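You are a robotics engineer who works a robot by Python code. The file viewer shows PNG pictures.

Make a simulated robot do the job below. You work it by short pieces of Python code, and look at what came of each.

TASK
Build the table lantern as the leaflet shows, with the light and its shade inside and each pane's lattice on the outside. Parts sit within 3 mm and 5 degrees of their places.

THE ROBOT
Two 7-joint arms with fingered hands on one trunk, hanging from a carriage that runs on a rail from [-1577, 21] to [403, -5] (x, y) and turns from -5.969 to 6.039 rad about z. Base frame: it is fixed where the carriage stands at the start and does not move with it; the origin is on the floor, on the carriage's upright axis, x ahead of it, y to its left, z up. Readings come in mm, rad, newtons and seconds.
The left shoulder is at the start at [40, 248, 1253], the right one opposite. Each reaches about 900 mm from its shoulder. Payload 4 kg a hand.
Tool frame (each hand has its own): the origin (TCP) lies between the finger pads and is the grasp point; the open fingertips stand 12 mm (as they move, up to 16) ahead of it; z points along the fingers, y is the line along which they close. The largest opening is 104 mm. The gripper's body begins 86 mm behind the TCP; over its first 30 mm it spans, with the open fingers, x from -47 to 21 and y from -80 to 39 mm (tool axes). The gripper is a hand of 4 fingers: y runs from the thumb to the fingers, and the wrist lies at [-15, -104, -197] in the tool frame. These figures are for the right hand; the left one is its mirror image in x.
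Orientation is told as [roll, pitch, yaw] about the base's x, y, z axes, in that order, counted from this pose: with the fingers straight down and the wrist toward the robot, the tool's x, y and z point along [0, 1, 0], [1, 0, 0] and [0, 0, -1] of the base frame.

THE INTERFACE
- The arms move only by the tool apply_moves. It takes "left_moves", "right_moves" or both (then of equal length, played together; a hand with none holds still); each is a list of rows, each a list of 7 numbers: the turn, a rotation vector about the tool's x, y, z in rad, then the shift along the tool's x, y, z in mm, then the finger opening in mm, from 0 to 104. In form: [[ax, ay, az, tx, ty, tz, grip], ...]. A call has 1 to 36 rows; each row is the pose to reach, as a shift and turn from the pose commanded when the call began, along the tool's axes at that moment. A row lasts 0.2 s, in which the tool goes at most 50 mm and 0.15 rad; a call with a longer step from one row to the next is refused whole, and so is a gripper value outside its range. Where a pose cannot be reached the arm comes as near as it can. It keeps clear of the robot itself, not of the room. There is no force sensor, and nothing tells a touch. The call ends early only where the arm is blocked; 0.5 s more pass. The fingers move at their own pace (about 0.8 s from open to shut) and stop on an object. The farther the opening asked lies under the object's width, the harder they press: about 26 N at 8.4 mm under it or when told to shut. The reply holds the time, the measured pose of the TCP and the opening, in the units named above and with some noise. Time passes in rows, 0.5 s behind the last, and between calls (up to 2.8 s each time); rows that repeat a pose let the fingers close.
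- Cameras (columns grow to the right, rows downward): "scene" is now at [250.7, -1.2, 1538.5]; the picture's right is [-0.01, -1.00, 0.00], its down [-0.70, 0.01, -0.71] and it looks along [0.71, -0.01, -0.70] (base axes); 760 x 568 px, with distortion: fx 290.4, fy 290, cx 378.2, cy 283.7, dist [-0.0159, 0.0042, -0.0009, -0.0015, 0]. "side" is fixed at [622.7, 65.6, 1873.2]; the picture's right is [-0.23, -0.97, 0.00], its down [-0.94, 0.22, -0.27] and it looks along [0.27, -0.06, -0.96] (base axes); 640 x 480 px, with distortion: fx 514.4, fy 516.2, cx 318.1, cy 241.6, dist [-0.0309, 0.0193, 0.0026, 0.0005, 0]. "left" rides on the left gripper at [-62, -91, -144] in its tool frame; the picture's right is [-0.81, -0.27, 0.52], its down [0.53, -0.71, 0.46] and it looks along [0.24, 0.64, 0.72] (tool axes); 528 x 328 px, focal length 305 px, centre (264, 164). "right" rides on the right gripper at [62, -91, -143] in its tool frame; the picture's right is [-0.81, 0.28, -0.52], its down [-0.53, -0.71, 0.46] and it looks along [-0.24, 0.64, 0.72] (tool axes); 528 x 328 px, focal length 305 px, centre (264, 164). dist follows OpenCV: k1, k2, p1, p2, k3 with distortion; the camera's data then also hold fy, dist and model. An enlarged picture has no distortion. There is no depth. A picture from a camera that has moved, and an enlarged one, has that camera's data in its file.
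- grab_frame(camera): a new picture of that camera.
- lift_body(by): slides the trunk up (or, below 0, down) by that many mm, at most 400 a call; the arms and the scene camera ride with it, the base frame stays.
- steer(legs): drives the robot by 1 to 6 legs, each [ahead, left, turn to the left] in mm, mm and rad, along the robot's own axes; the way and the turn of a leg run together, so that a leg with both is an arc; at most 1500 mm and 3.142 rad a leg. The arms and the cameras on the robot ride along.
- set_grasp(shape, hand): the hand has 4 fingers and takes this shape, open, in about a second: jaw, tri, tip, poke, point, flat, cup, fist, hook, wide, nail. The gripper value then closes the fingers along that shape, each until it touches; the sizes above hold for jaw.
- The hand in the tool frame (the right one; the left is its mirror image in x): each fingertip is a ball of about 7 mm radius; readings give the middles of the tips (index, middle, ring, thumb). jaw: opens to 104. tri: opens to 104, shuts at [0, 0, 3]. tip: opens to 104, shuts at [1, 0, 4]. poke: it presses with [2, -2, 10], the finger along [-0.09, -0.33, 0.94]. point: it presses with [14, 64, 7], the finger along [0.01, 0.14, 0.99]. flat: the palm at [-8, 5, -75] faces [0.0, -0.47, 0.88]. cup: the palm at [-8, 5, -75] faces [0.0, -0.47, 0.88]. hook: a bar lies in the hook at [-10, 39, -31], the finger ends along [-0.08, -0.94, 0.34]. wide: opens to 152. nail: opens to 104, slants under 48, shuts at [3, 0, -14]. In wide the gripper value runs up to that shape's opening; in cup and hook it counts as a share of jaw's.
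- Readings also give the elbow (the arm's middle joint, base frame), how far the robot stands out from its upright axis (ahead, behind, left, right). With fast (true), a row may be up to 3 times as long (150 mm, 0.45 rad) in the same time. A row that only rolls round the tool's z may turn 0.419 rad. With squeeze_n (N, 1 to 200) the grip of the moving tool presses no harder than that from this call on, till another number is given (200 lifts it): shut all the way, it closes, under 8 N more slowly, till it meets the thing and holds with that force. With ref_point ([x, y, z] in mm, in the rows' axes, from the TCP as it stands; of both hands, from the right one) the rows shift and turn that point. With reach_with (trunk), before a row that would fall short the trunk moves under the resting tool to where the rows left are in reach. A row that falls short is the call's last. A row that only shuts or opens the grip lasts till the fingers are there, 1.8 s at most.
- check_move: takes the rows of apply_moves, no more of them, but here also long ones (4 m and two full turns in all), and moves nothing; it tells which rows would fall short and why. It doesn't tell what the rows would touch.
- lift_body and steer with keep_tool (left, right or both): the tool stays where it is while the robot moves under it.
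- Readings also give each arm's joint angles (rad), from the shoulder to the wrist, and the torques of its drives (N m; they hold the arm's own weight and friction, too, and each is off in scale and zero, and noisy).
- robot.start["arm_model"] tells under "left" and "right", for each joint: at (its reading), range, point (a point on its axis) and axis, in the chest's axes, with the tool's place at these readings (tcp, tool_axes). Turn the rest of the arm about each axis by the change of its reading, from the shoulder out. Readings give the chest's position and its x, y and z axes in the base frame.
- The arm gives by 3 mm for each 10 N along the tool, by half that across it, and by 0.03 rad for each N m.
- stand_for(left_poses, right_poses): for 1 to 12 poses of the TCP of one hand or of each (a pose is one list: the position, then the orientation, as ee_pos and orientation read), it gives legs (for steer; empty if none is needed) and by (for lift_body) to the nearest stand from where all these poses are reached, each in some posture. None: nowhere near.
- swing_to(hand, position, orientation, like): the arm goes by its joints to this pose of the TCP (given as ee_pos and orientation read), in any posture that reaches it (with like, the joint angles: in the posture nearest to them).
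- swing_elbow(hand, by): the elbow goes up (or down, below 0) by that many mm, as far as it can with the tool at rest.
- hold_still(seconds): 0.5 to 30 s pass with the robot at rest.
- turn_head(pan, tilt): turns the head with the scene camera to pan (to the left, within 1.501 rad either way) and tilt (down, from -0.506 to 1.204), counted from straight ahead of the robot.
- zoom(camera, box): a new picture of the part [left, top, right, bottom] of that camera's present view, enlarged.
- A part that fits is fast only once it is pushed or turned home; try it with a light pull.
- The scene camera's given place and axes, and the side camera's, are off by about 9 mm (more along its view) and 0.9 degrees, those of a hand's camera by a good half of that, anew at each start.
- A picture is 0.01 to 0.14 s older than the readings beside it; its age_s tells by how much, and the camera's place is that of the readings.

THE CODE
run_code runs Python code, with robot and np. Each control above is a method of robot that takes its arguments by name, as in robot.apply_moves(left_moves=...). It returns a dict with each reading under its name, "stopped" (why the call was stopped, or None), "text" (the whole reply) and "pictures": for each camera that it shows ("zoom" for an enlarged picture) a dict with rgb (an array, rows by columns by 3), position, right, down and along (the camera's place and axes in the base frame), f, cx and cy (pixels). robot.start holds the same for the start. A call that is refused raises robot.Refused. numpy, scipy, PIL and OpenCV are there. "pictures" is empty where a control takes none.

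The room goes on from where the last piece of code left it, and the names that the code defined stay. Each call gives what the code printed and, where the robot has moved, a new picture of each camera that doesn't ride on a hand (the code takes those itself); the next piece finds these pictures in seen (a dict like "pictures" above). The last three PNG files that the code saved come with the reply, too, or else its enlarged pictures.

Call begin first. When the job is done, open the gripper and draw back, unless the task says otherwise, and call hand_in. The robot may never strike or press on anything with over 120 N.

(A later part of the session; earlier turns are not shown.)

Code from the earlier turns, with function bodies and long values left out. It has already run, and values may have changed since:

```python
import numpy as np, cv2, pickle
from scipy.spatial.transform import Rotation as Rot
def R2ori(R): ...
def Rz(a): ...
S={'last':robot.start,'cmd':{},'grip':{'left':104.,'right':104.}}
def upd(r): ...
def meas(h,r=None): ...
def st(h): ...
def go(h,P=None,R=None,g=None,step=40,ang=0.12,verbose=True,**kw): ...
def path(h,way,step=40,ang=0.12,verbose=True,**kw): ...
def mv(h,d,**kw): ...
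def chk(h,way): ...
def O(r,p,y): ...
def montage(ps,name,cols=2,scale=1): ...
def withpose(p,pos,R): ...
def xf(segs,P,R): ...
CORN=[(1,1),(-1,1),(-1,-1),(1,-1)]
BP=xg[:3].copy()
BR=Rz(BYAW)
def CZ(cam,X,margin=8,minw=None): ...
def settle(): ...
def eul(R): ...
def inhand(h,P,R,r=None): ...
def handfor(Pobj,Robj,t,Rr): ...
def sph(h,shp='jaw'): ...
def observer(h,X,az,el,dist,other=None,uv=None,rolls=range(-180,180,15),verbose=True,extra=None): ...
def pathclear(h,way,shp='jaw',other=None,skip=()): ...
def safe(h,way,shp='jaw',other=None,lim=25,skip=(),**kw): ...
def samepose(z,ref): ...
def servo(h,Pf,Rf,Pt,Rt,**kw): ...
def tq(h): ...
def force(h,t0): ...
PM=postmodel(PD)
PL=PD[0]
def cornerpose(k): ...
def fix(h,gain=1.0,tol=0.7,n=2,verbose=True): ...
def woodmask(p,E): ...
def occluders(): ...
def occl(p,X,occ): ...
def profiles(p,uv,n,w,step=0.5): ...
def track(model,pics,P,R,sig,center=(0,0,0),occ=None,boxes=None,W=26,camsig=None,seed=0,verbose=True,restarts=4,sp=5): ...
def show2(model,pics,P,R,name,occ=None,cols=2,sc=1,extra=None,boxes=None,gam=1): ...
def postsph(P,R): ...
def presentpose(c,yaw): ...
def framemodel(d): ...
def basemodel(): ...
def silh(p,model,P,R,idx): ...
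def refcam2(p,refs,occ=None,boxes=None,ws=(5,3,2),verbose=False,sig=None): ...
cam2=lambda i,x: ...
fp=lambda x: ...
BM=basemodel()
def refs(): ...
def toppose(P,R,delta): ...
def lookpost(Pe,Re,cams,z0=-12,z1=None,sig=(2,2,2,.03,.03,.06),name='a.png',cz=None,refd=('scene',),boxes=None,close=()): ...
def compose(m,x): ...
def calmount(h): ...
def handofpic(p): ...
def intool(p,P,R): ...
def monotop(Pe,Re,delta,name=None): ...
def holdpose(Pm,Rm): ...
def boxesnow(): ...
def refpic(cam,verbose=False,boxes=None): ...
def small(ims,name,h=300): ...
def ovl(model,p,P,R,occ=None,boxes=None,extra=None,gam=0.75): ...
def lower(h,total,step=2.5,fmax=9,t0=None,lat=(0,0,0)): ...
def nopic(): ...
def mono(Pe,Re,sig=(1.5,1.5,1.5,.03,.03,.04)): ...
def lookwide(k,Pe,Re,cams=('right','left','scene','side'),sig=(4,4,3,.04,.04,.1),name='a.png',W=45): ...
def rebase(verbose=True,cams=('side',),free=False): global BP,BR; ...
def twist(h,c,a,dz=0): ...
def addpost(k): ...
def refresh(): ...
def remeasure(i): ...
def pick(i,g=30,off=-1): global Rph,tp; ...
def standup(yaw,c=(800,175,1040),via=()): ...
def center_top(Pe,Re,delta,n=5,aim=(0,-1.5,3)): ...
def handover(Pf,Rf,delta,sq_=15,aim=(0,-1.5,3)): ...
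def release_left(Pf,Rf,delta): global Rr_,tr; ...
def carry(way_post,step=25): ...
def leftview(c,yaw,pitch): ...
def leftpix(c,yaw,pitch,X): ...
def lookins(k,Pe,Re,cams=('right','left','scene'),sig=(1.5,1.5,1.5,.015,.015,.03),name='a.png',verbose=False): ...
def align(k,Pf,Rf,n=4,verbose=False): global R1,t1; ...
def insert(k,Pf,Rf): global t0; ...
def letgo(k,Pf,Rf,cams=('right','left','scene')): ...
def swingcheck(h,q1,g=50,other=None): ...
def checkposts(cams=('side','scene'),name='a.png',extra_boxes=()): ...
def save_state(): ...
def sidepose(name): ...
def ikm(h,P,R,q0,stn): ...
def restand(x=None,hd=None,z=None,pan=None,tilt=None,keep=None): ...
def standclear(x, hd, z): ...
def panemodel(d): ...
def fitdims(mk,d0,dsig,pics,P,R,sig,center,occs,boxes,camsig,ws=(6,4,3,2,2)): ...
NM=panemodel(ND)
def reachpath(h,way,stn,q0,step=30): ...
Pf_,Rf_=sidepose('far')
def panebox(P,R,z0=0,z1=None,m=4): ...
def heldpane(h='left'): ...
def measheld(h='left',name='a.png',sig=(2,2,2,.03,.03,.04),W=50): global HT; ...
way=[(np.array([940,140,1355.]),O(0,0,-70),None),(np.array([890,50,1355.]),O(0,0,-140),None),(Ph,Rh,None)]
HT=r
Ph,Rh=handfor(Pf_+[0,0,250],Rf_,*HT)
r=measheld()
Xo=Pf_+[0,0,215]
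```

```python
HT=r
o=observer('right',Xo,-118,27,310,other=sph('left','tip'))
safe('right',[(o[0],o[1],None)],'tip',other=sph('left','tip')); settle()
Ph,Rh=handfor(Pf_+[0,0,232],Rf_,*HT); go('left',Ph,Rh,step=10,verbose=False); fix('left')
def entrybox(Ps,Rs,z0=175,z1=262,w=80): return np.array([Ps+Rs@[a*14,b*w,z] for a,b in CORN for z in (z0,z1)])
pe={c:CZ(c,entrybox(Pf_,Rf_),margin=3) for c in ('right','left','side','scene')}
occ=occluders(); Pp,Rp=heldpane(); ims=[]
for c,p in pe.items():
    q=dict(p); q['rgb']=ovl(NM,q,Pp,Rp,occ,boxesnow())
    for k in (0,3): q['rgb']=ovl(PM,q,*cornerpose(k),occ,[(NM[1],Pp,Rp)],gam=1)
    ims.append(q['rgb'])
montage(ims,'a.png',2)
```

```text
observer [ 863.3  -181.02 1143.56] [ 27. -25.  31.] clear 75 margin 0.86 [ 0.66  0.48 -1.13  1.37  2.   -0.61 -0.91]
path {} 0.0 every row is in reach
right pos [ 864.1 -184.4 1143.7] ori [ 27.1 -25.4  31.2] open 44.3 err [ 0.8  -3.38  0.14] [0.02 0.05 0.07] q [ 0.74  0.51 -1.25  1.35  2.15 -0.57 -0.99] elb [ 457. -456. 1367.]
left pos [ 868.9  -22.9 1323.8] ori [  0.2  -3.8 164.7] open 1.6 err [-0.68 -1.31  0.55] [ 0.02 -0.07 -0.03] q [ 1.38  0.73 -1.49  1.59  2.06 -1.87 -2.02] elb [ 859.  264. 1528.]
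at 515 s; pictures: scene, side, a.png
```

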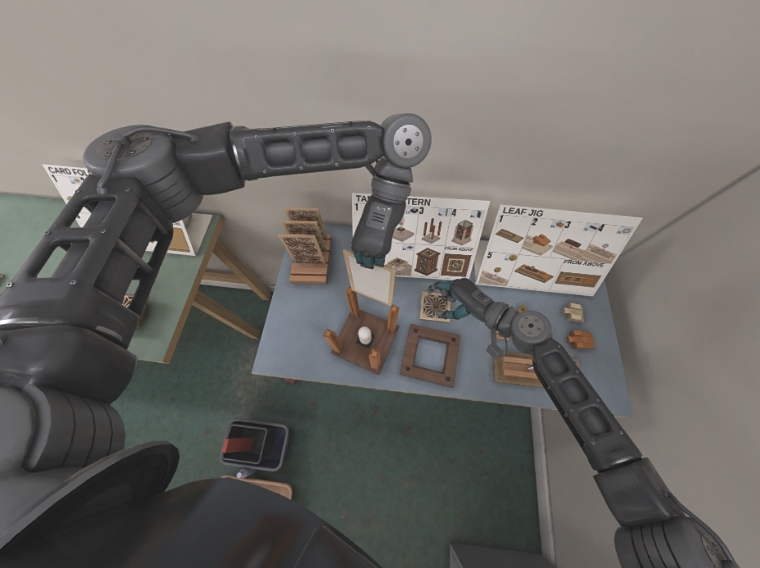

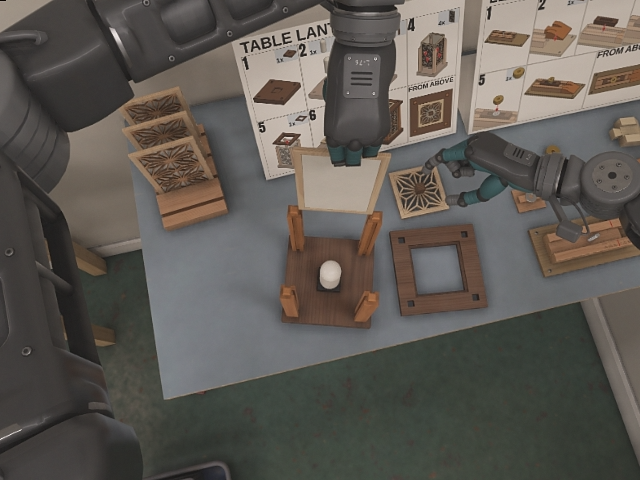

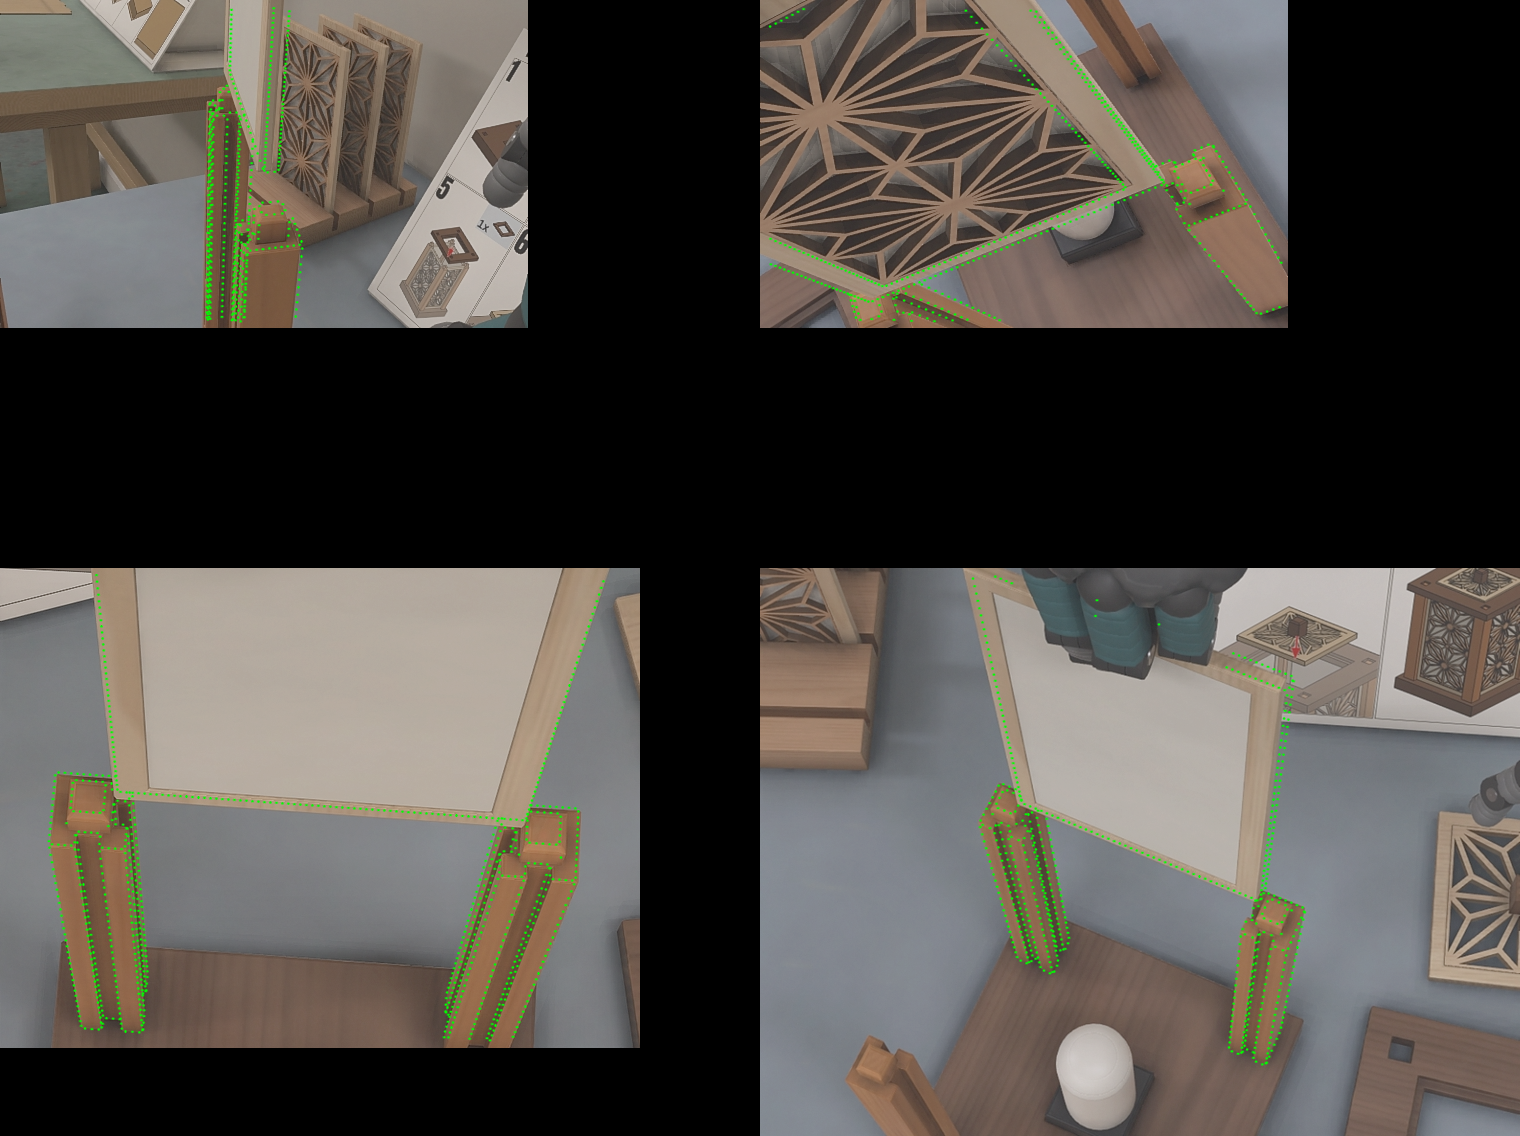

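```python
def panemodel(d):
    w,H,t,r,r2=d; A=lambda *a:np.array(a,float); s=[]
    for x in (-t/2,t/2):
        c=[A(x,-w/2,0),A(x,w/2,0),A(x,w/2,H),A(x,-w/2,H)]; s+=[(c[i],c[(i+1)%4]) for i in range(4)]
    for y in (-w/2,w/2):
        for z in (0,H): s.append((A(-t/2,y,z),A(t/2,y,z)))
    for x,rr in ((-t/2,r),(t/2,r2)):
        c=[A(x,-w/2+rr,rr),A(x,w/2-rr,rr),A(x,w/2-rr,H-rr),A(x,-w/2+rr,H-rr)]; s+=[(c[i],c[(i+1)%4]) for i in range(4)]
    return s,[((-t/2,-w/2,0),(t/2,w/2,H))]
ND=[113.0,206,5.5,10.9,9.0]; NM=panemodel(ND)
def combine(items,P,R):
    s=[];bx=[]
    for m,Pi,Ri in items:
        t=R.T@(Pi-P); Rr=R.T@Ri; s+=xf(m[0],t,Rr)
        for lo,hi in m[1]:
            c=np.array([t+Rr@np.array(lo,float),t+Rr@np.array(hi,float)]); bx.append((tuple(c.min(0)),tuple(c.max(0))))
    return s,bx
SPOSTS={'far':(0,3),'left':(0,1),'near':(1,2),'right':(2,3)}
INPANES={}
def regpic(p,items,Ps,Rs,occ,boxes,center=(0,0,205),verbose=True,s=2.0):
    M=combine(items,Ps,Rs)
    Pa,Ra=track(M,[p],Ps,Rs,(s,s,s,.002,.002,.002),center,occ,boxes,camsig={p['cam']:1e-6},verbose=False,restarts=2,W=22)
    D=Rs@Ra.T; q=withpose(p,Ps+D@(p['position']-Pa),D@p['_R'])
    if verbose: print('  reg',p['cam'],Rs.T@(Pa+Ra@center-Ps-Rs@center),end=' ')
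    return refcam2(q,[(M,Ps,Rs)],occ,boxes,ws=(2.5,2),verbose=verbose)
def otherboxes(side):
    return [(BM[1],BP,BR)]+[(PM[1],*cornerpose(k)) for k in range(4) if k not in SPOSTS[side]]+[(NM[1],*v) for v in INPANES.values()]
Pp,Rp=heldpane(); items=[(PM,*cornerpose(k)) for k in range(4)]
fat=[((-5,-60,-4),(5,60,210))]
pr={c:regpic(p,items,Pf_,Rf_,occ,[(BM[1],BP,BR),(fat,Pp,Rp)]) for c,p in pe.items()}
full={c:samepose(CZ(c,panebox(Pp,Rp),margin=3),pr[c]) for c in ('left','side')}
pics=list(pr.values())+list(full.values())
Pa,Ra=track(NM,pics,Pp,Rp,(2,2,2,.01,.015,.02),(0,0,0),occ,boxesnow(),camsig={c:2e-4 for c in pr},W=30)
print('rel',Rf_.T@(Pa-Pf_),eul(Rf_.T@Ra))
Pb,Rb,d,qs=fitdims(panemodel,ND,[1.5,2,1,1.5,1.5],pics,Pa,Ra,(2,2,2,.01,.02,.02),(0,0,0),[occ]*6,boxesnow(),{c:2e-4 for c in pr},ws=(4,3,2,2))
print('rel',Rf_.T@(Pb-Pf_),eul(Rf_.T@Rb))
ims=[]
for p in qs[:4]:
    q=dict(p); q['rgb']=ovl(panemodel(d),q,Pb,Rb,occ,boxesnow())
    for k in (0,3): q['rgb']=ovl(PM,q,*cornerpose(k),occ,[(NM[1],Pb,Rb)],gam=1)
    ims.append(q['rgb'])
montage(ims,'a.png',2)
```

```text
reg right [1.78 3.4  0.98] refcam right 421 [ 0.   -0.1  -0.18] [-0.03  0.15 -0.56] 0.4
  reg left [-0.53  0.21  0.46] refcam left 287 [-0.08  0.1   0.06] [ 0.14  0.23 -0.06] 0.27
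  reg side [0.92 0.56 0.99] refcam side 744 [-0.17  0.    0.34] [0.06 0.21 0.25] 0.37
  reg scene [-0.06 -0.32  0.25] refcam scene 622 [-0.01  0.01 -0.02] [-0.03  0.01 -0.11] 0.24
track 4.68 [('right', 199, 0.51, [-0.0, 0.0]), ('left', 340, 0.32, [-0.2, -0.1]), ('side', 352, 0.67, [-0.5, -0.8]), ('scene', 346, 0.26, [-0.2, -0.3]), ('left', 380, 0.34, [-0.0, -0.0]), ('side', 523, 0.61, [-0.6, -0.6])]
rel [  1.36   0.13 231.96] [ 0.    0.02 -0.21]
dims [113.18 205.99   5.21  11.19   9.97] [('right', 197, 0.37), ('left', 340, 0.24), ('side', 350, 0.12), ('scene', 355, 0.26), ('left', 380, 0.24), ('side', 532, 0.15)]
rel [  1.39   0.18 231.92] [ 0.04 -0.01 -0.09]
at 515 s; pictures: a.png
```

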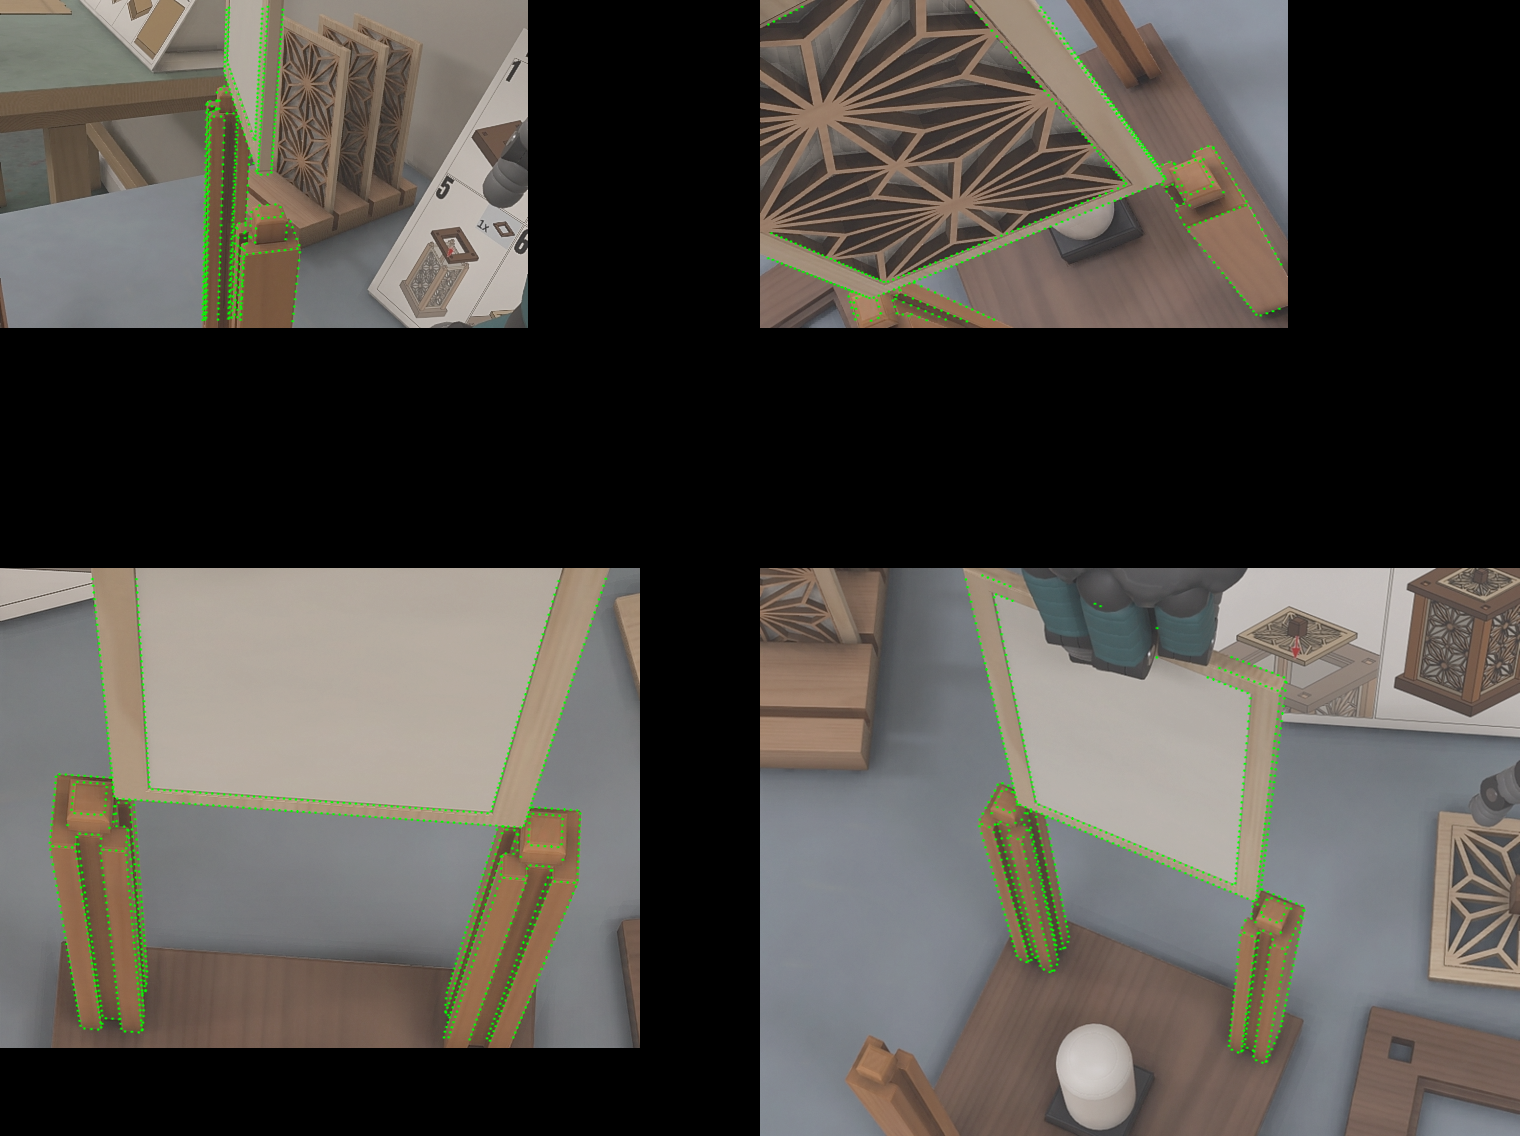

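```python
ND=[113.2,206,5.3,11.1,10.0]; NM=panemodel(ND)
def lookentry(side,cams=('right','left','side','scene'),name='a.png',h='left',zc=None,verbose=False,posts=True):
    global HT
    Ps,Rs=sidepose(side); settle(); occ=occluders(); Pp,Rp=heldpane(h)
    zb=(Rs.T@(Pp-Ps))[2]
    pe={c:CZ(c,entrybox(Ps,Rs,max(min(175,zb-15),-10),max(zb+30,235)),margin=3) for c in cams}
    items=[(PM,*cornerpose(k)) for k in range(4)]; inb=[(NM[1],*v) for v in INPANES.values()]
    pr={c:regpic(p,items,Ps,Rs,occ,[(BM[1],BP,BR),(fat,Pp,Rp)]+inb,verbose=verbose) for c,p in pe.items()}
    full={c:samepose(CZ(c,panebox(Pp,Rp),margin=3),pr[c]) for c in cams if c!='right'}
    pics=list(pr.values())+list(full.values()); cs={c:2e-4 for c in pr}
    Pa,Ra=track(NM,pics,Pp,Rp,(1.5,1.5,1.5,.008,.012,.015),(0,0,0),occ,boxesnow()+inb,camsig=cs,W=26,verbose=verbose)
    HT=inhand(h,Pa,Ra)
    print('pane rel',Rs.T@(Pa-Ps),eul(Rs.T@Ra),'top',Rs.T@(Pa+Ra@[0,0,206]-Ps))
    tops={}; pp={}
    for k in SPOSTS[side]:
        Pk,Rk=cornerpose(k)
        if posts:
            bx=[(BM[1],BP,BR),(NM[1],Pa,Ra)]+inb+[(PM[1],*cornerpose(j)) for j in range(4) if j!=k]
            Pk,Rk=track(PM,list(pr.values()),Pk,Rk,(.5,.5,.2,.004,.004,.03),(0,0,PL),occ,bx,camsig={c:5e-5 for c in pr},verbose=False,restarts=2,W=12)
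        pp[k]=(Pk,Rk); tp=Rs.T@(Pk+Rk@[0,0,PL]-Ps); tops[k]=tp
        s=np.sign(tp[1]); ce=Rs.T@(Pa+Ra@[0,s*ND[0]/2,max(0,PL-(Rs.T@(Pa-Ps))[2])]-Ps)
        print(' post',k,'top',tp,'yaw',eul(cornerpose(k)[1].T@Rk)[2],'edge-groove dx %.2f  gap %.2f'%(ce[0]-tp[0],abs(tp[1])-6.55-abs(ce[1])))
    if name:
        ims=[]
        for p in pr.values():
            q=dict(p); q['rgb']=ovl(NM,q,Pa,Ra,occ,boxesnow()+inb)
            for k in SPOSTS[side]: q['rgb']=ovl(PM,q,*pp[k],occ,[(NM[1],Pa,Ra)]+inb,gam=1)
            ims.append(q['rgb'])
        small(ims[:3],name,328)
    a,b=sorted(tops.values(),key=lambda t:t[1]); mid=(a+b)/2; yaw=-np.arctan2(b[0]-a[0],b[1]-a[1])
    return Pa,Ra,Ps+Rs@[mid[0],mid[1],0],Rs@Rz(yaw)
HT=inhand('left',Pb,Rb)
servo('left',Pb,Rb,Pf_+[0,0,222],Rf_,step=4,verbose=False)
Pa,Ra,Pt,Rt=lookentry('far')
```

```text
pane rel [ -0.25  -0.97 222.89] [-0.29  0.08 -1.39] top [  0.05   0.07 428.89]
 post 0 top [  0.04 -64.17 206.77] yaw -0.11 edge-groove dx -1.67  gap 0.07
 post 3 top [ -0.03  64.2  206.78] yaw -0.02 edge-groove dx 1.15  gap 2.03
at 516 s; pictures: scene, side, a.png
```

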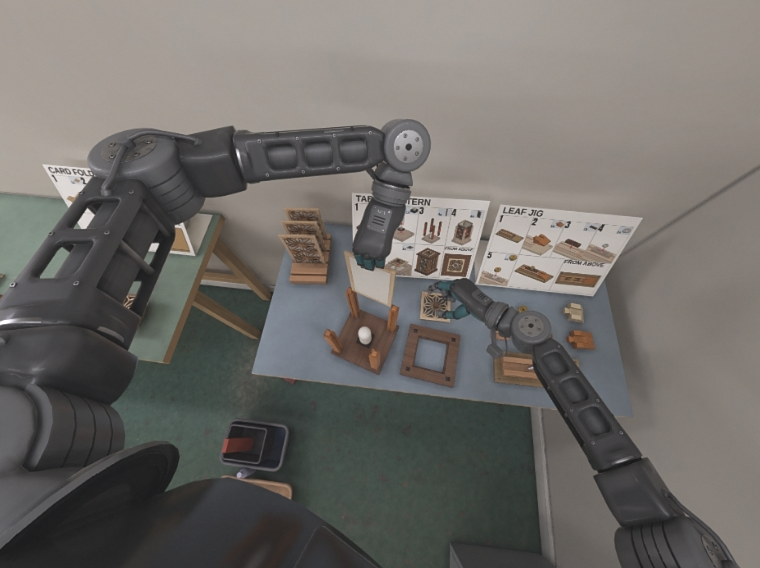

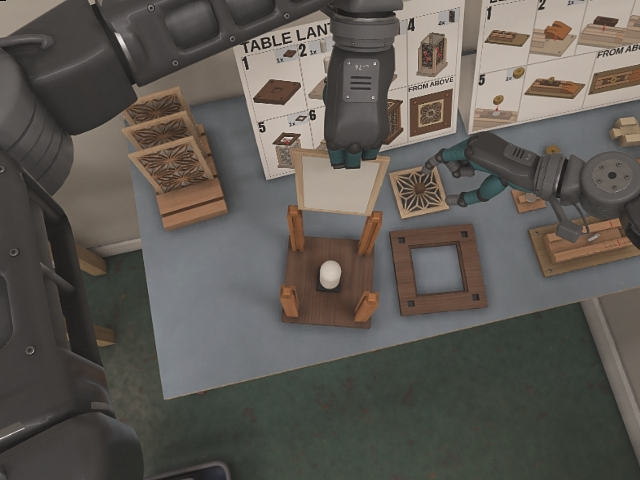

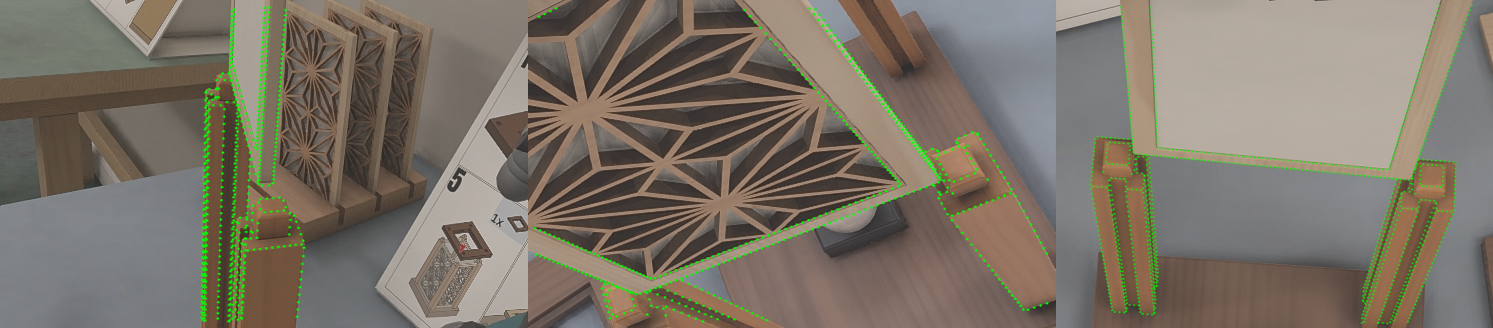

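```python
for i in range(6):
    upd(robot.hold_still(seconds=0.5)); r=measheld(name=None,sig=(.7,.7,.7,.01,.01,.03),W=30); print('    ',S['last']['left_fingertips'][0],S['last']['left_fingertips'][3],np.degrees(S['last']['left_orientation']))
nopic()
```

```text
track 5.09 [('left', 368, 0.18, [0.0, -0.0])]
in tool: top [ 1.54 -0.38 -3.88] bottom [ -0.06 -14.94 201.59] rot [-0.75  4.01 -4.3 ]  world eul [ -0.35   0.28 160.43]
     [-1.7, 6.3, 3.9] [-0.2, -8.1, 3.1] [  0.17  -3.78 164.78]
track 5.12 [('left', 369, 0.18, [0.0, -0.0])]
in tool: top [ 1.54 -0.42 -3.96] bottom [ -0.07 -14.95 201.53] rot [-0.75  4.   -4.31]  world eul [ -0.36   0.27 160.42]
     [-1.7, 6.3, 3.9] [-0.2, -8.1, 3.1] [  0.17  -3.78 164.78]
track 5.1 [('left', 369, 0.19, [-0.0, -0.0])]
in tool: top [ 1.55 -0.33 -3.8 ] bottom [ -0.04 -14.93 201.68] rot [-0.75  4.02 -4.29]  world eul [ -0.35   0.29 160.44]
     [-1.7, 6.3, 3.9] [-0.2, -8.1, 3.1] [  0.17  -3.78 164.78]
track 5.1 [('left', 369, 0.19, [-0.0, -0.0])]
in tool: top [ 1.55 -0.33 -3.8 ] bottom [ -0.05 -14.93 201.67] rot [-0.75  4.02 -4.3 ]  world eul [ -0.35   0.29 160.43]
     [-1.7, 6.3, 3.9] [-0.2, -8.1, 3.1] [  0.17  -3.78 164.78]
track 5.11 [('left', 369, 0.19, [0.0, -0.0])]
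in tool: top [ 1.55 -0.35 -3.84] bottom [ -0.05 -14.94 201.64] rot [-0.75  4.02 -4.3 ]  world eul [ -0.35   0.29 160.43]
     [-1.7, 6.3, 3.9] [-0.2, -8.1, 3.1] [  0.17  -3.78 164.78]
track 5.07 [('left', 369, 0.18, [0.0, -0.0])]
in tool: top [ 1.54 -0.38 -3.89] bottom [ -0.05 -14.94 201.59] rot [-0.74  4.01 -4.3 ]  world eul [ -0.35   0.28 160.42]
     [-1.7, 6.3, 3.9] [-0.2, -8.1, 3.1] [  0.17  -3.78 164.78]
at 519 s; pictures: scene, side, n.png
```

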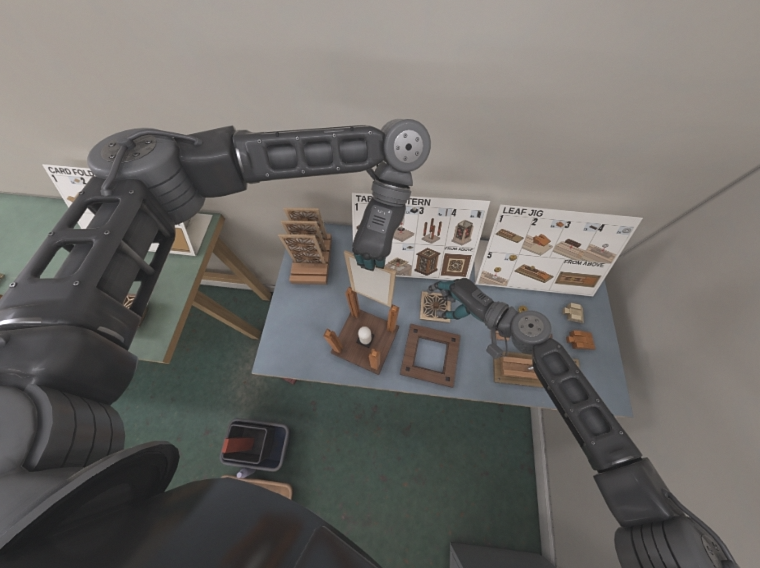

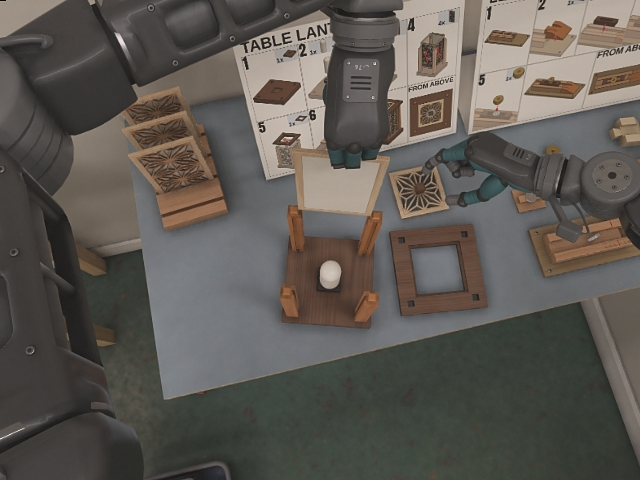

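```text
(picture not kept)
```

```python
servo('left',Pa,Ra,Pt+[0,0,221],Rt,step=4,verbose=False)
Pa,Ra,Pt,Rt=lookentry('far',name=None)
servo('left',Pa,Ra,Pt+[0,0,212],Rt,step=3,verbose=False)
Pa,Ra,Pt,Rt=lookentry('far'); print(S['last']['left_fingertips'])
```

```text
pane rel [  1.69  -0.23 220.67] [-0.09 -0.37 -0.15] top [  0.35   0.08 426.67]
 post 0 top [  0.  -64.2 206.8] yaw -0.12 edge-groove dx 1.54  gap 0.82
 post 3 top [ -0.02  64.2  206.77] yaw -0.06 edge-groove dx 1.86  gap 1.28
pane rel [ -1.01   0.73 213.07] [0.   0.19 0.66] top [ -0.32   0.73 419.07]
 post 0 top [  0.03 -64.17 206.74] yaw -0.09 edge-groove dx -0.39  gap 1.75
 post 3 top [ -0.03  64.21 206.83] yaw -0.06 edge-groove dx -1.63  gap 0.34
[[-1.7, 6.3, 3.9], [7.7, -1.2, -57.6], [25.8, -5.2, -66.1], [-1.3, -8.1, 3.5]]
at 522 s; pictures: scene, side, a.png
```

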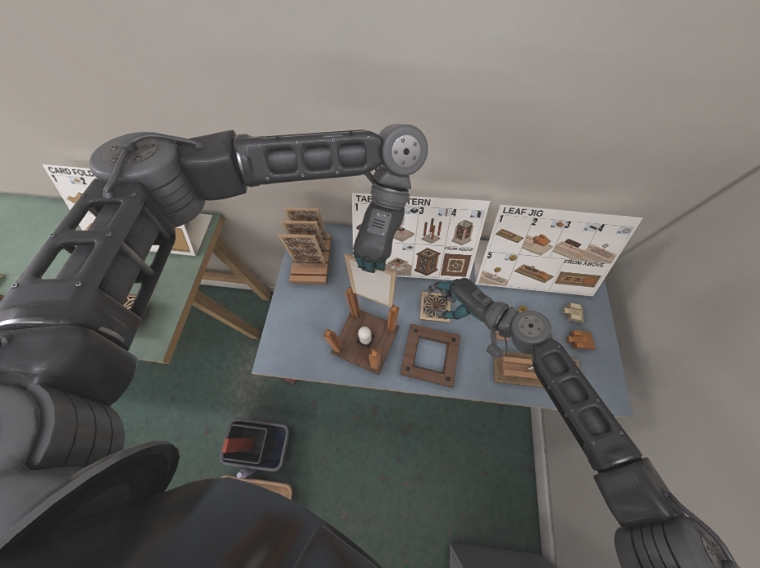

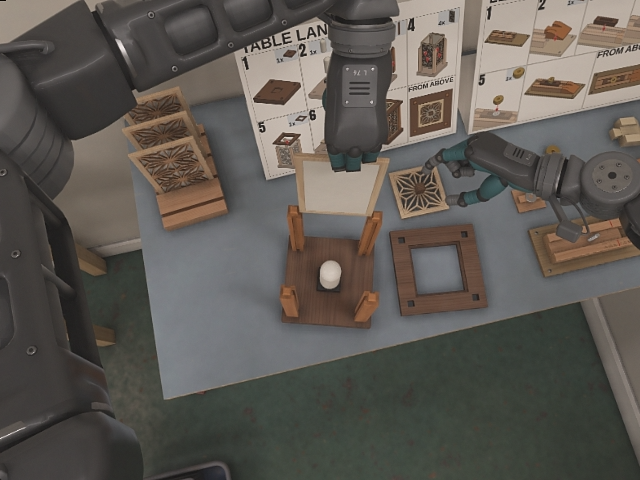

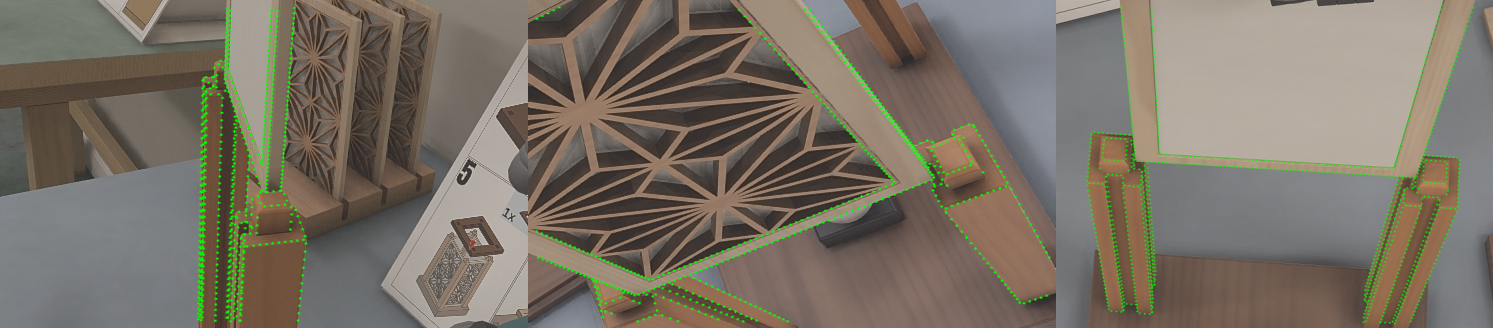

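```python
def nudge(side,Pa,Ra,Pt,Rt,z,gain=0.7,h='left',tilt=False):
    e=Rt.T@(Pa-Pt); a=Rot.from_matrix(Rt.T@Ra).as_rotvec(); a2=a*np.array([1 if tilt else 0,1 if tilt else 0,gain])
    Pn=Pt+Rt@[e[0]*(1-gain),e[1]*(1-gain),z]; Rn=Rt@Rot.from_rotvec(a-a2).as_matrix()
    servo(h,Pa,Ra,Pn,Rn,step=2.5,verbose=False)
def errs(Pa,Ra,Pt,Rt):
    c=[Rt.T@(Pa+Ra@[0,s*ND[0]/2,0]-Pt) for s in (-1,1)]
    return c[0][0],c[1][0],(c[0][1]+c[1][1])/2,min(c[0][2],c[1][2])
for i in range(6):
    e=errs(Pa,Ra,Pt,Rt); print('err',np.round(e,2))
    if max(abs(e[0]),abs(e[1]))<0.5 and abs(e[2])<0.6 and e[3]<210.5: break
    nudge('far',Pa,Ra,Pt,Rt,max(209,e[3]-2.5))
    Pa,Ra,Pt,Rt=lookentry('far',posts=False)
```

```text
err [ -0.39  -1.63   0.71 213.07]
pane rel [ -0.34  -0.67 210.35] [0.01 0.2  0.68] top [  0.36  -0.68 416.35]
 post 0 top [ -0.   -64.19 206.81] yaw 0.0 edge-groove dx 0.33  gap 0.37
 post 3 top [ -0.    64.19 206.81] yaw 0.0 edge-groove dx -1.02  gap 1.71
err [  0.33  -1.02  -0.67 210.34]
pane rel [ -0.21  -0.79 209.14] [ 0.01  0.17 -0.12] top [  0.4   -0.83 415.14]
 post 0 top [ -0.   -64.19 206.81] yaw 0.0 edge-groove dx -0.33  gap 0.25
 post 3 top [ -0.    64.19 206.81] yaw 0.0 edge-groove dx -0.10  gap 1.83
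err [ -0.33  -0.1   -0.79 209.13]
pane rel [  0.32   0.79 208.87] [ 0.03  0.2  -0.11] top [  1.03   0.7  414.87]
 post 0 top [ -0.   -64.19 206.81] yaw 0.0 edge-groove dx 0.21  gap 1.82
 post 3 top [ -0.    64.19 206.81] yaw 0.0 edge-groove dx 0.43  gap 0.25
err [  0.21   0.43   0.79 208.85]
pane rel [ -0.12  -0.78 208.77] [-0.01  0.18 -0.08] top [  0.54  -0.76 414.77]
 post 0 top [ -0.   -64.19 206.81] yaw 0.0 edge-groove dx -0.20  gap 0.25
 post 3 top [ -0.    64.19 206.81] yaw 0.0 edge-groove dx -0.04  gap 1.82
err [ -0.2   -0.04  -0.78 208.76]
pane rel [ -0.13  -0.68 208.81] [ 0.01  0.17 -0.07] top [  0.49  -0.71 414.81]
 post 0 top [ -0.   -64.19 206.81] yaw 0.0 edge-groove dx -0.20  gap 0.36
 post 3 top [ -0.    64.19 206.81] yaw 0.0 edge-groove dx -0.05  gap 1.72
err [ -0.2   -0.05  -0.68 208.8 ]
pane rel [  0.42   0.81 208.75] [ 0.03  0.18 -0.14] top [  1.06   0.71 414.75]
 post 0 top [ -0.   -64.19 206.81] yaw 0.0 edge-groove dx 0.28  gap 1.84
 post 3 top [ -0.    64.19 206.81] yaw 0.0 edge-groove dx 0.55  gap 0.23
at 528 s; pictures: scene, side, a.png
```

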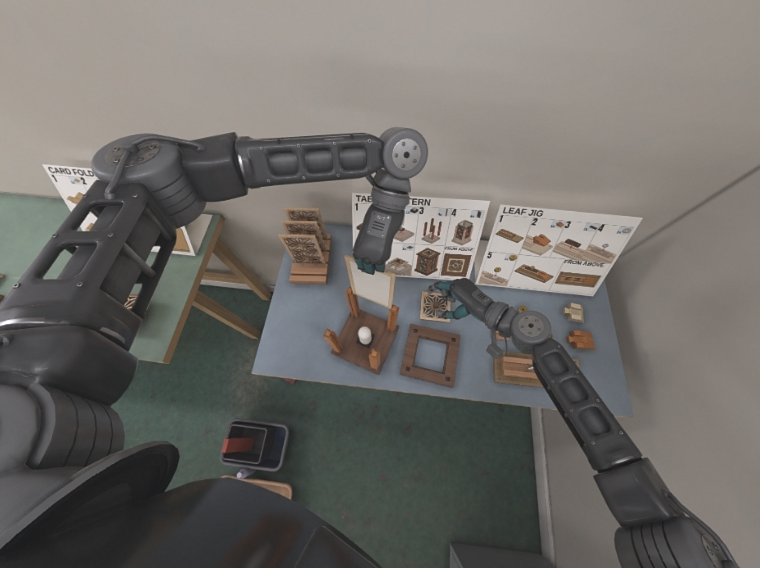

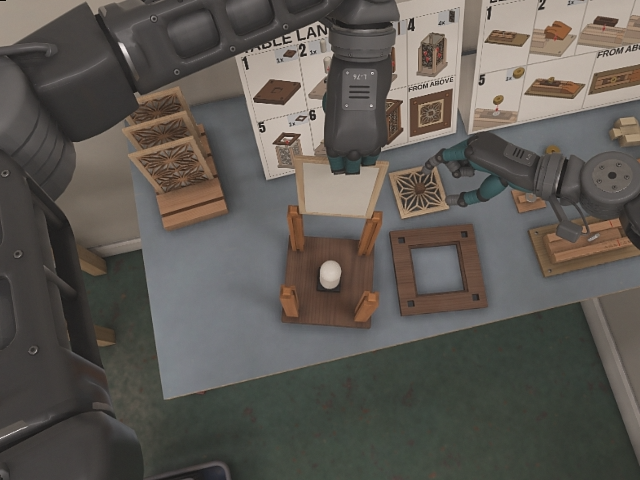

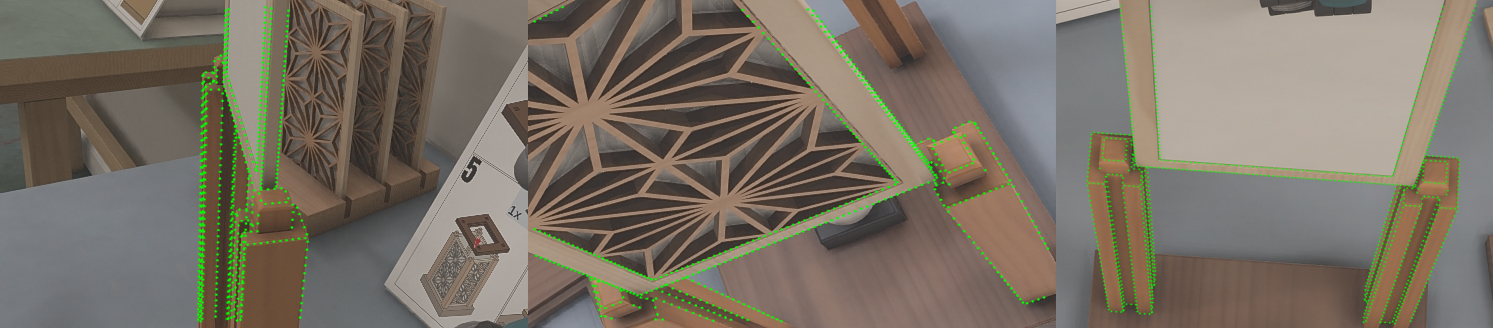

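```python
done,t0=lower('left',7,step=1.75,fmax=3.5,lat=Rt@[-0.15,-0.3,0])
Pa,Ra,Pt,Rt=lookentry('far',posts=False)
```

```text
(1.8, np.float64(1.8), [0.1, 0.1, 0.4])
    (3.5, np.float64(3.2), [0.3, 0.3, 0.8])
    (5.2, np.float64(5.3), [-0.2, -0.1, 0.5])
    (7.0, np.float64(6.8), [0.2, -0.1, 0.3])
pane rel [ -0.28  -0.36 202.62] [-0.02  0.17 -0.1 ] top [  0.34  -0.3  408.62]
 post 0 top [ -0.   -64.19 206.81] yaw 0.0 edge-groove dx -0.37  gap 0.68
 post 3 top [ -0.    64.19 206.81] yaw 0.0 edge-groove dx -0.18  gap 1.39
at 531 s; pictures: scene, side, a.png
```

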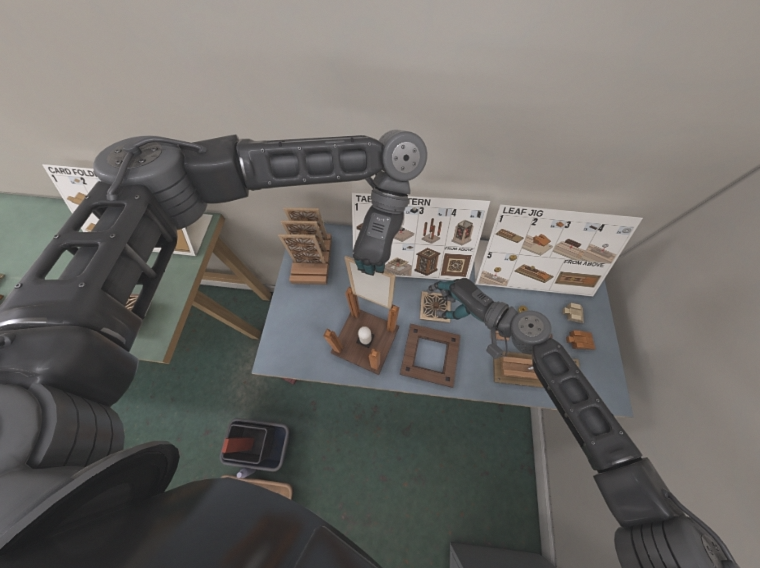

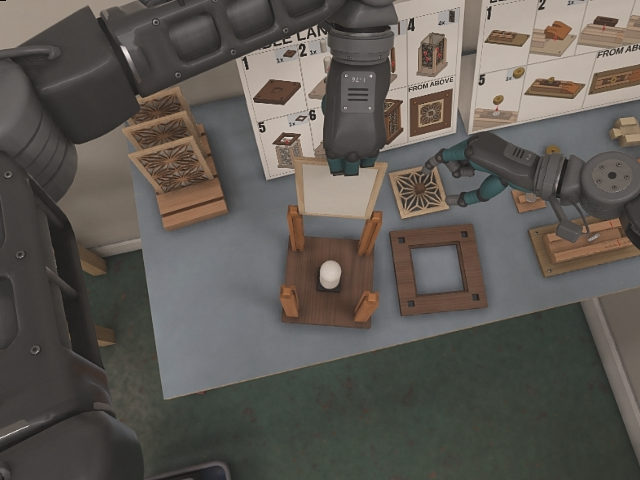

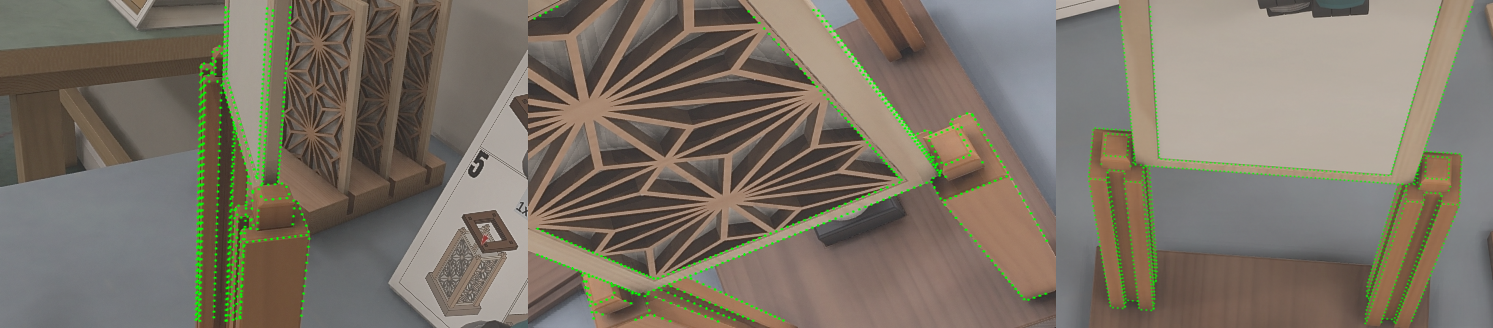

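```python
def slide(h,total,step=10,fmax=3.5,line=None,gain=0.5):
    Pl=meas(h)[0].copy() if line is None else line; done=0; acc=np.zeros(3); log=[]
    while done<total-1e-6:
        t0=tq(h); d=min(step,total-done); e=meas(h)[0]-Pl; e[2]=0; z0=meas(h)[0][2]
        c=-gain*e if np.linalg.norm(e)>0.5 else 0*e
        mv(h,np.array([0,0,-d])+c,step=5,verbose=False); done+=d
        F=force(h,t0); acc=acc*0.7+F
        log.append(f'{done:.0f} dz {z0-meas(h)[0][2]:.1f} e {np.round((meas(h)[0]-Pl)[:2],1)} F {np.round(F,1)}')
        if F[2]>fmax or np.abs(F[:2]).max()>fmax+1 or acc[2]>fmax+2: log.append('FORCE'); break
    print('\n'.join(log)); return done
print(pathclear('left',[(S['cmd']['left'][0]-[0,0,202],None,None)],'tip',sph('right','tip')))
Pl=meas('left')[0]-Rt@[0.3,-0.3,0]
slide('left',20,5,line=Pl); slide('left',70,10,line=Pl)
Pa,Ra,Pt,Rt=lookentry('far',posts=True)
```

```text
({'post0': 40, 'post3': 23}, np.float64(0.0))
5 dz 6.5 e [-0.3 -1.2] F [0.  0.1 0.4]
10 dz 4.0 e [ 0.4 -1.5] F [-0.1  0.1  0.1]
15 dz 3.5 e [ 0.2 -0.7] F [0.2 0.  0.5]
20 dz 6.4 e [ 0.4 -0.7] F [ 0.1 -0.3 -0.2]
10 dz 10.0 e [-1.2  1.8] F [-0.2  0.1 -0.3]
20 dz 9.4 e [-1.7  0.9] F [ 0.3 -0.2  0.3]
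30 dz 10.6 e [0.1 0.7] F [-0.3  0.1 -0.3]
40 dz 9.0 e [-0.3  0.5] F [0.2 0.2 0.4]
50 dz 11.5 e [ 0.5 -0.8] F [-0.1 -0.8 -0.5]
60 dz 10.7 e [-1.  -0.4] F [0.3 0.2 0.6]
70 dz 8.7 e [-0.3 -0.7] F [-0.3  0.  -0.4]
pane rel [ -0.13   0.02 112.5 ] [ 0.2  -0.14 -0.05] top [ -0.64  -0.71 318.5 ]
 post 0 top [ -0.   -64.19 206.82] yaw 0.03 edge-groove dx -0.41  gap 0.72
 post 3 top [ -0.02  64.2  206.8 ] yaw -0.09 edge-groove dx -0.29  gap 1.37
at 541 s; pictures: scene, side, a.png
```

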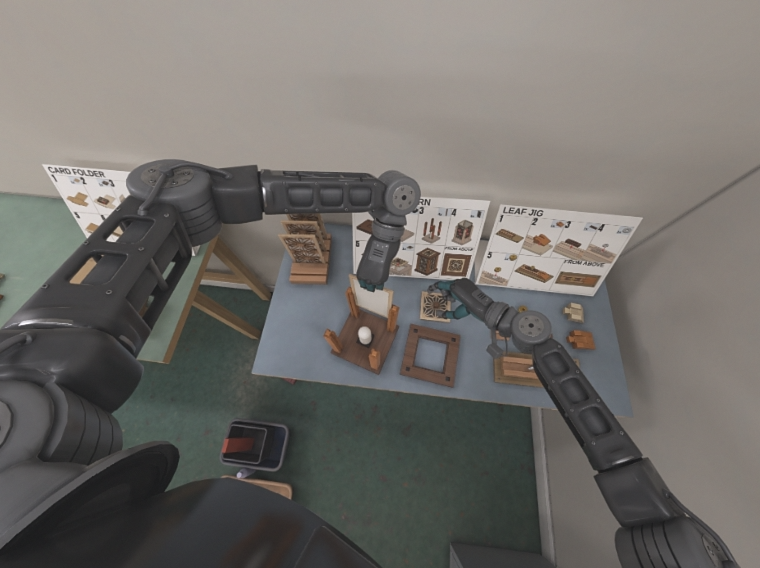

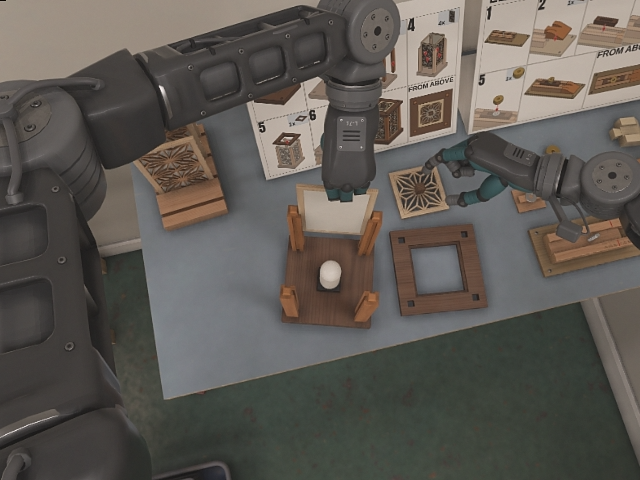

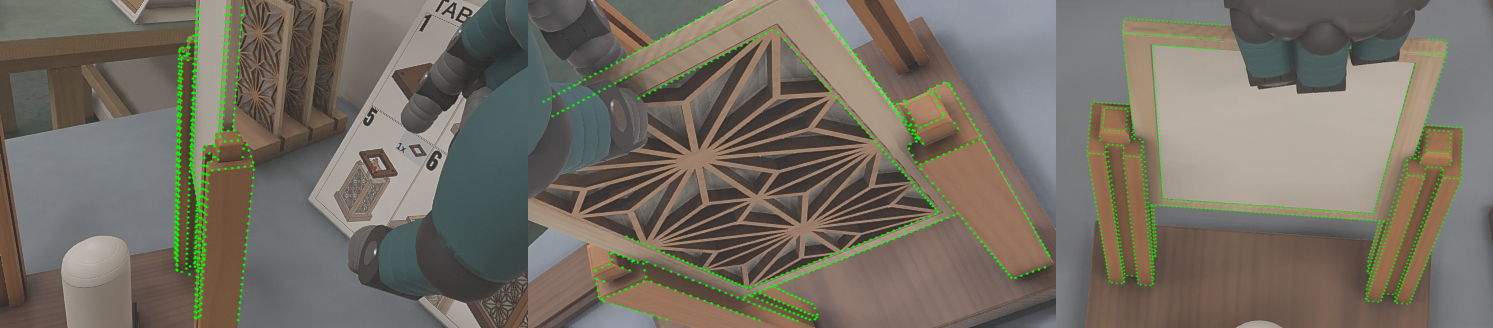

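```python
Pl=meas('left')[0]+Rt@[0.5,0.5,0]
slide('left',104,13,line=Pl)
Pa,Ra,Pt,Rt=lookentry('far',posts=True); st('left')
```

```text
13 dz 13.9 e [0.2 2.8] F [ 0.1 -0.3  1.1]
26 dz 11.4 e [-0.4  0.5] F [ 0.   0.4 -0.3]
39 dz 13.7 e [-0.4 -0.1] F [0.2 0.1 0.2]
52 dz 12.6 e [1.  0.3] F [-0.2 -0.3 -0.1]
65 dz 12.5 e [-0.9  0.7] F [-0.2  0.1 -0.1]
78 dz 14.4 e [-0.6 -0.6] F [ 0.3 -0.2  0.4]
91 dz 12.0 e [ 1.  -0.7] F [0.3 0.2 0.7]
104 dz 14.2 e [-3.2  0.1] F [-0.4 -0.6 -1.2]
pane rel [ 0.16 -0.18  8.21] [-0.4   0.03  0.19] top [  0.27   1.27 214.2 ]
 post 0 top [  0.73 -64.13 206.87] yaw -0.67 edge-groove dx -0.27  gap 2.20
 post 3 top [ -0.14  64.4  206.67] yaw -0.3 edge-groove dx 0.22  gap 0.04
left pos [ 867.3  -23.5 1099.6] ori [  0.6  -3.8 165.1] open 1.8 err [-3.78 -0.23  1.26] [ 0.05  0.2  -0.56] q [ 1.09  0.56 -1.63  1.24  1.83 -1.61 -2.31] elb [ 836.  219. 1440.]
at 549 s; pictures: scene, side, a.png
```

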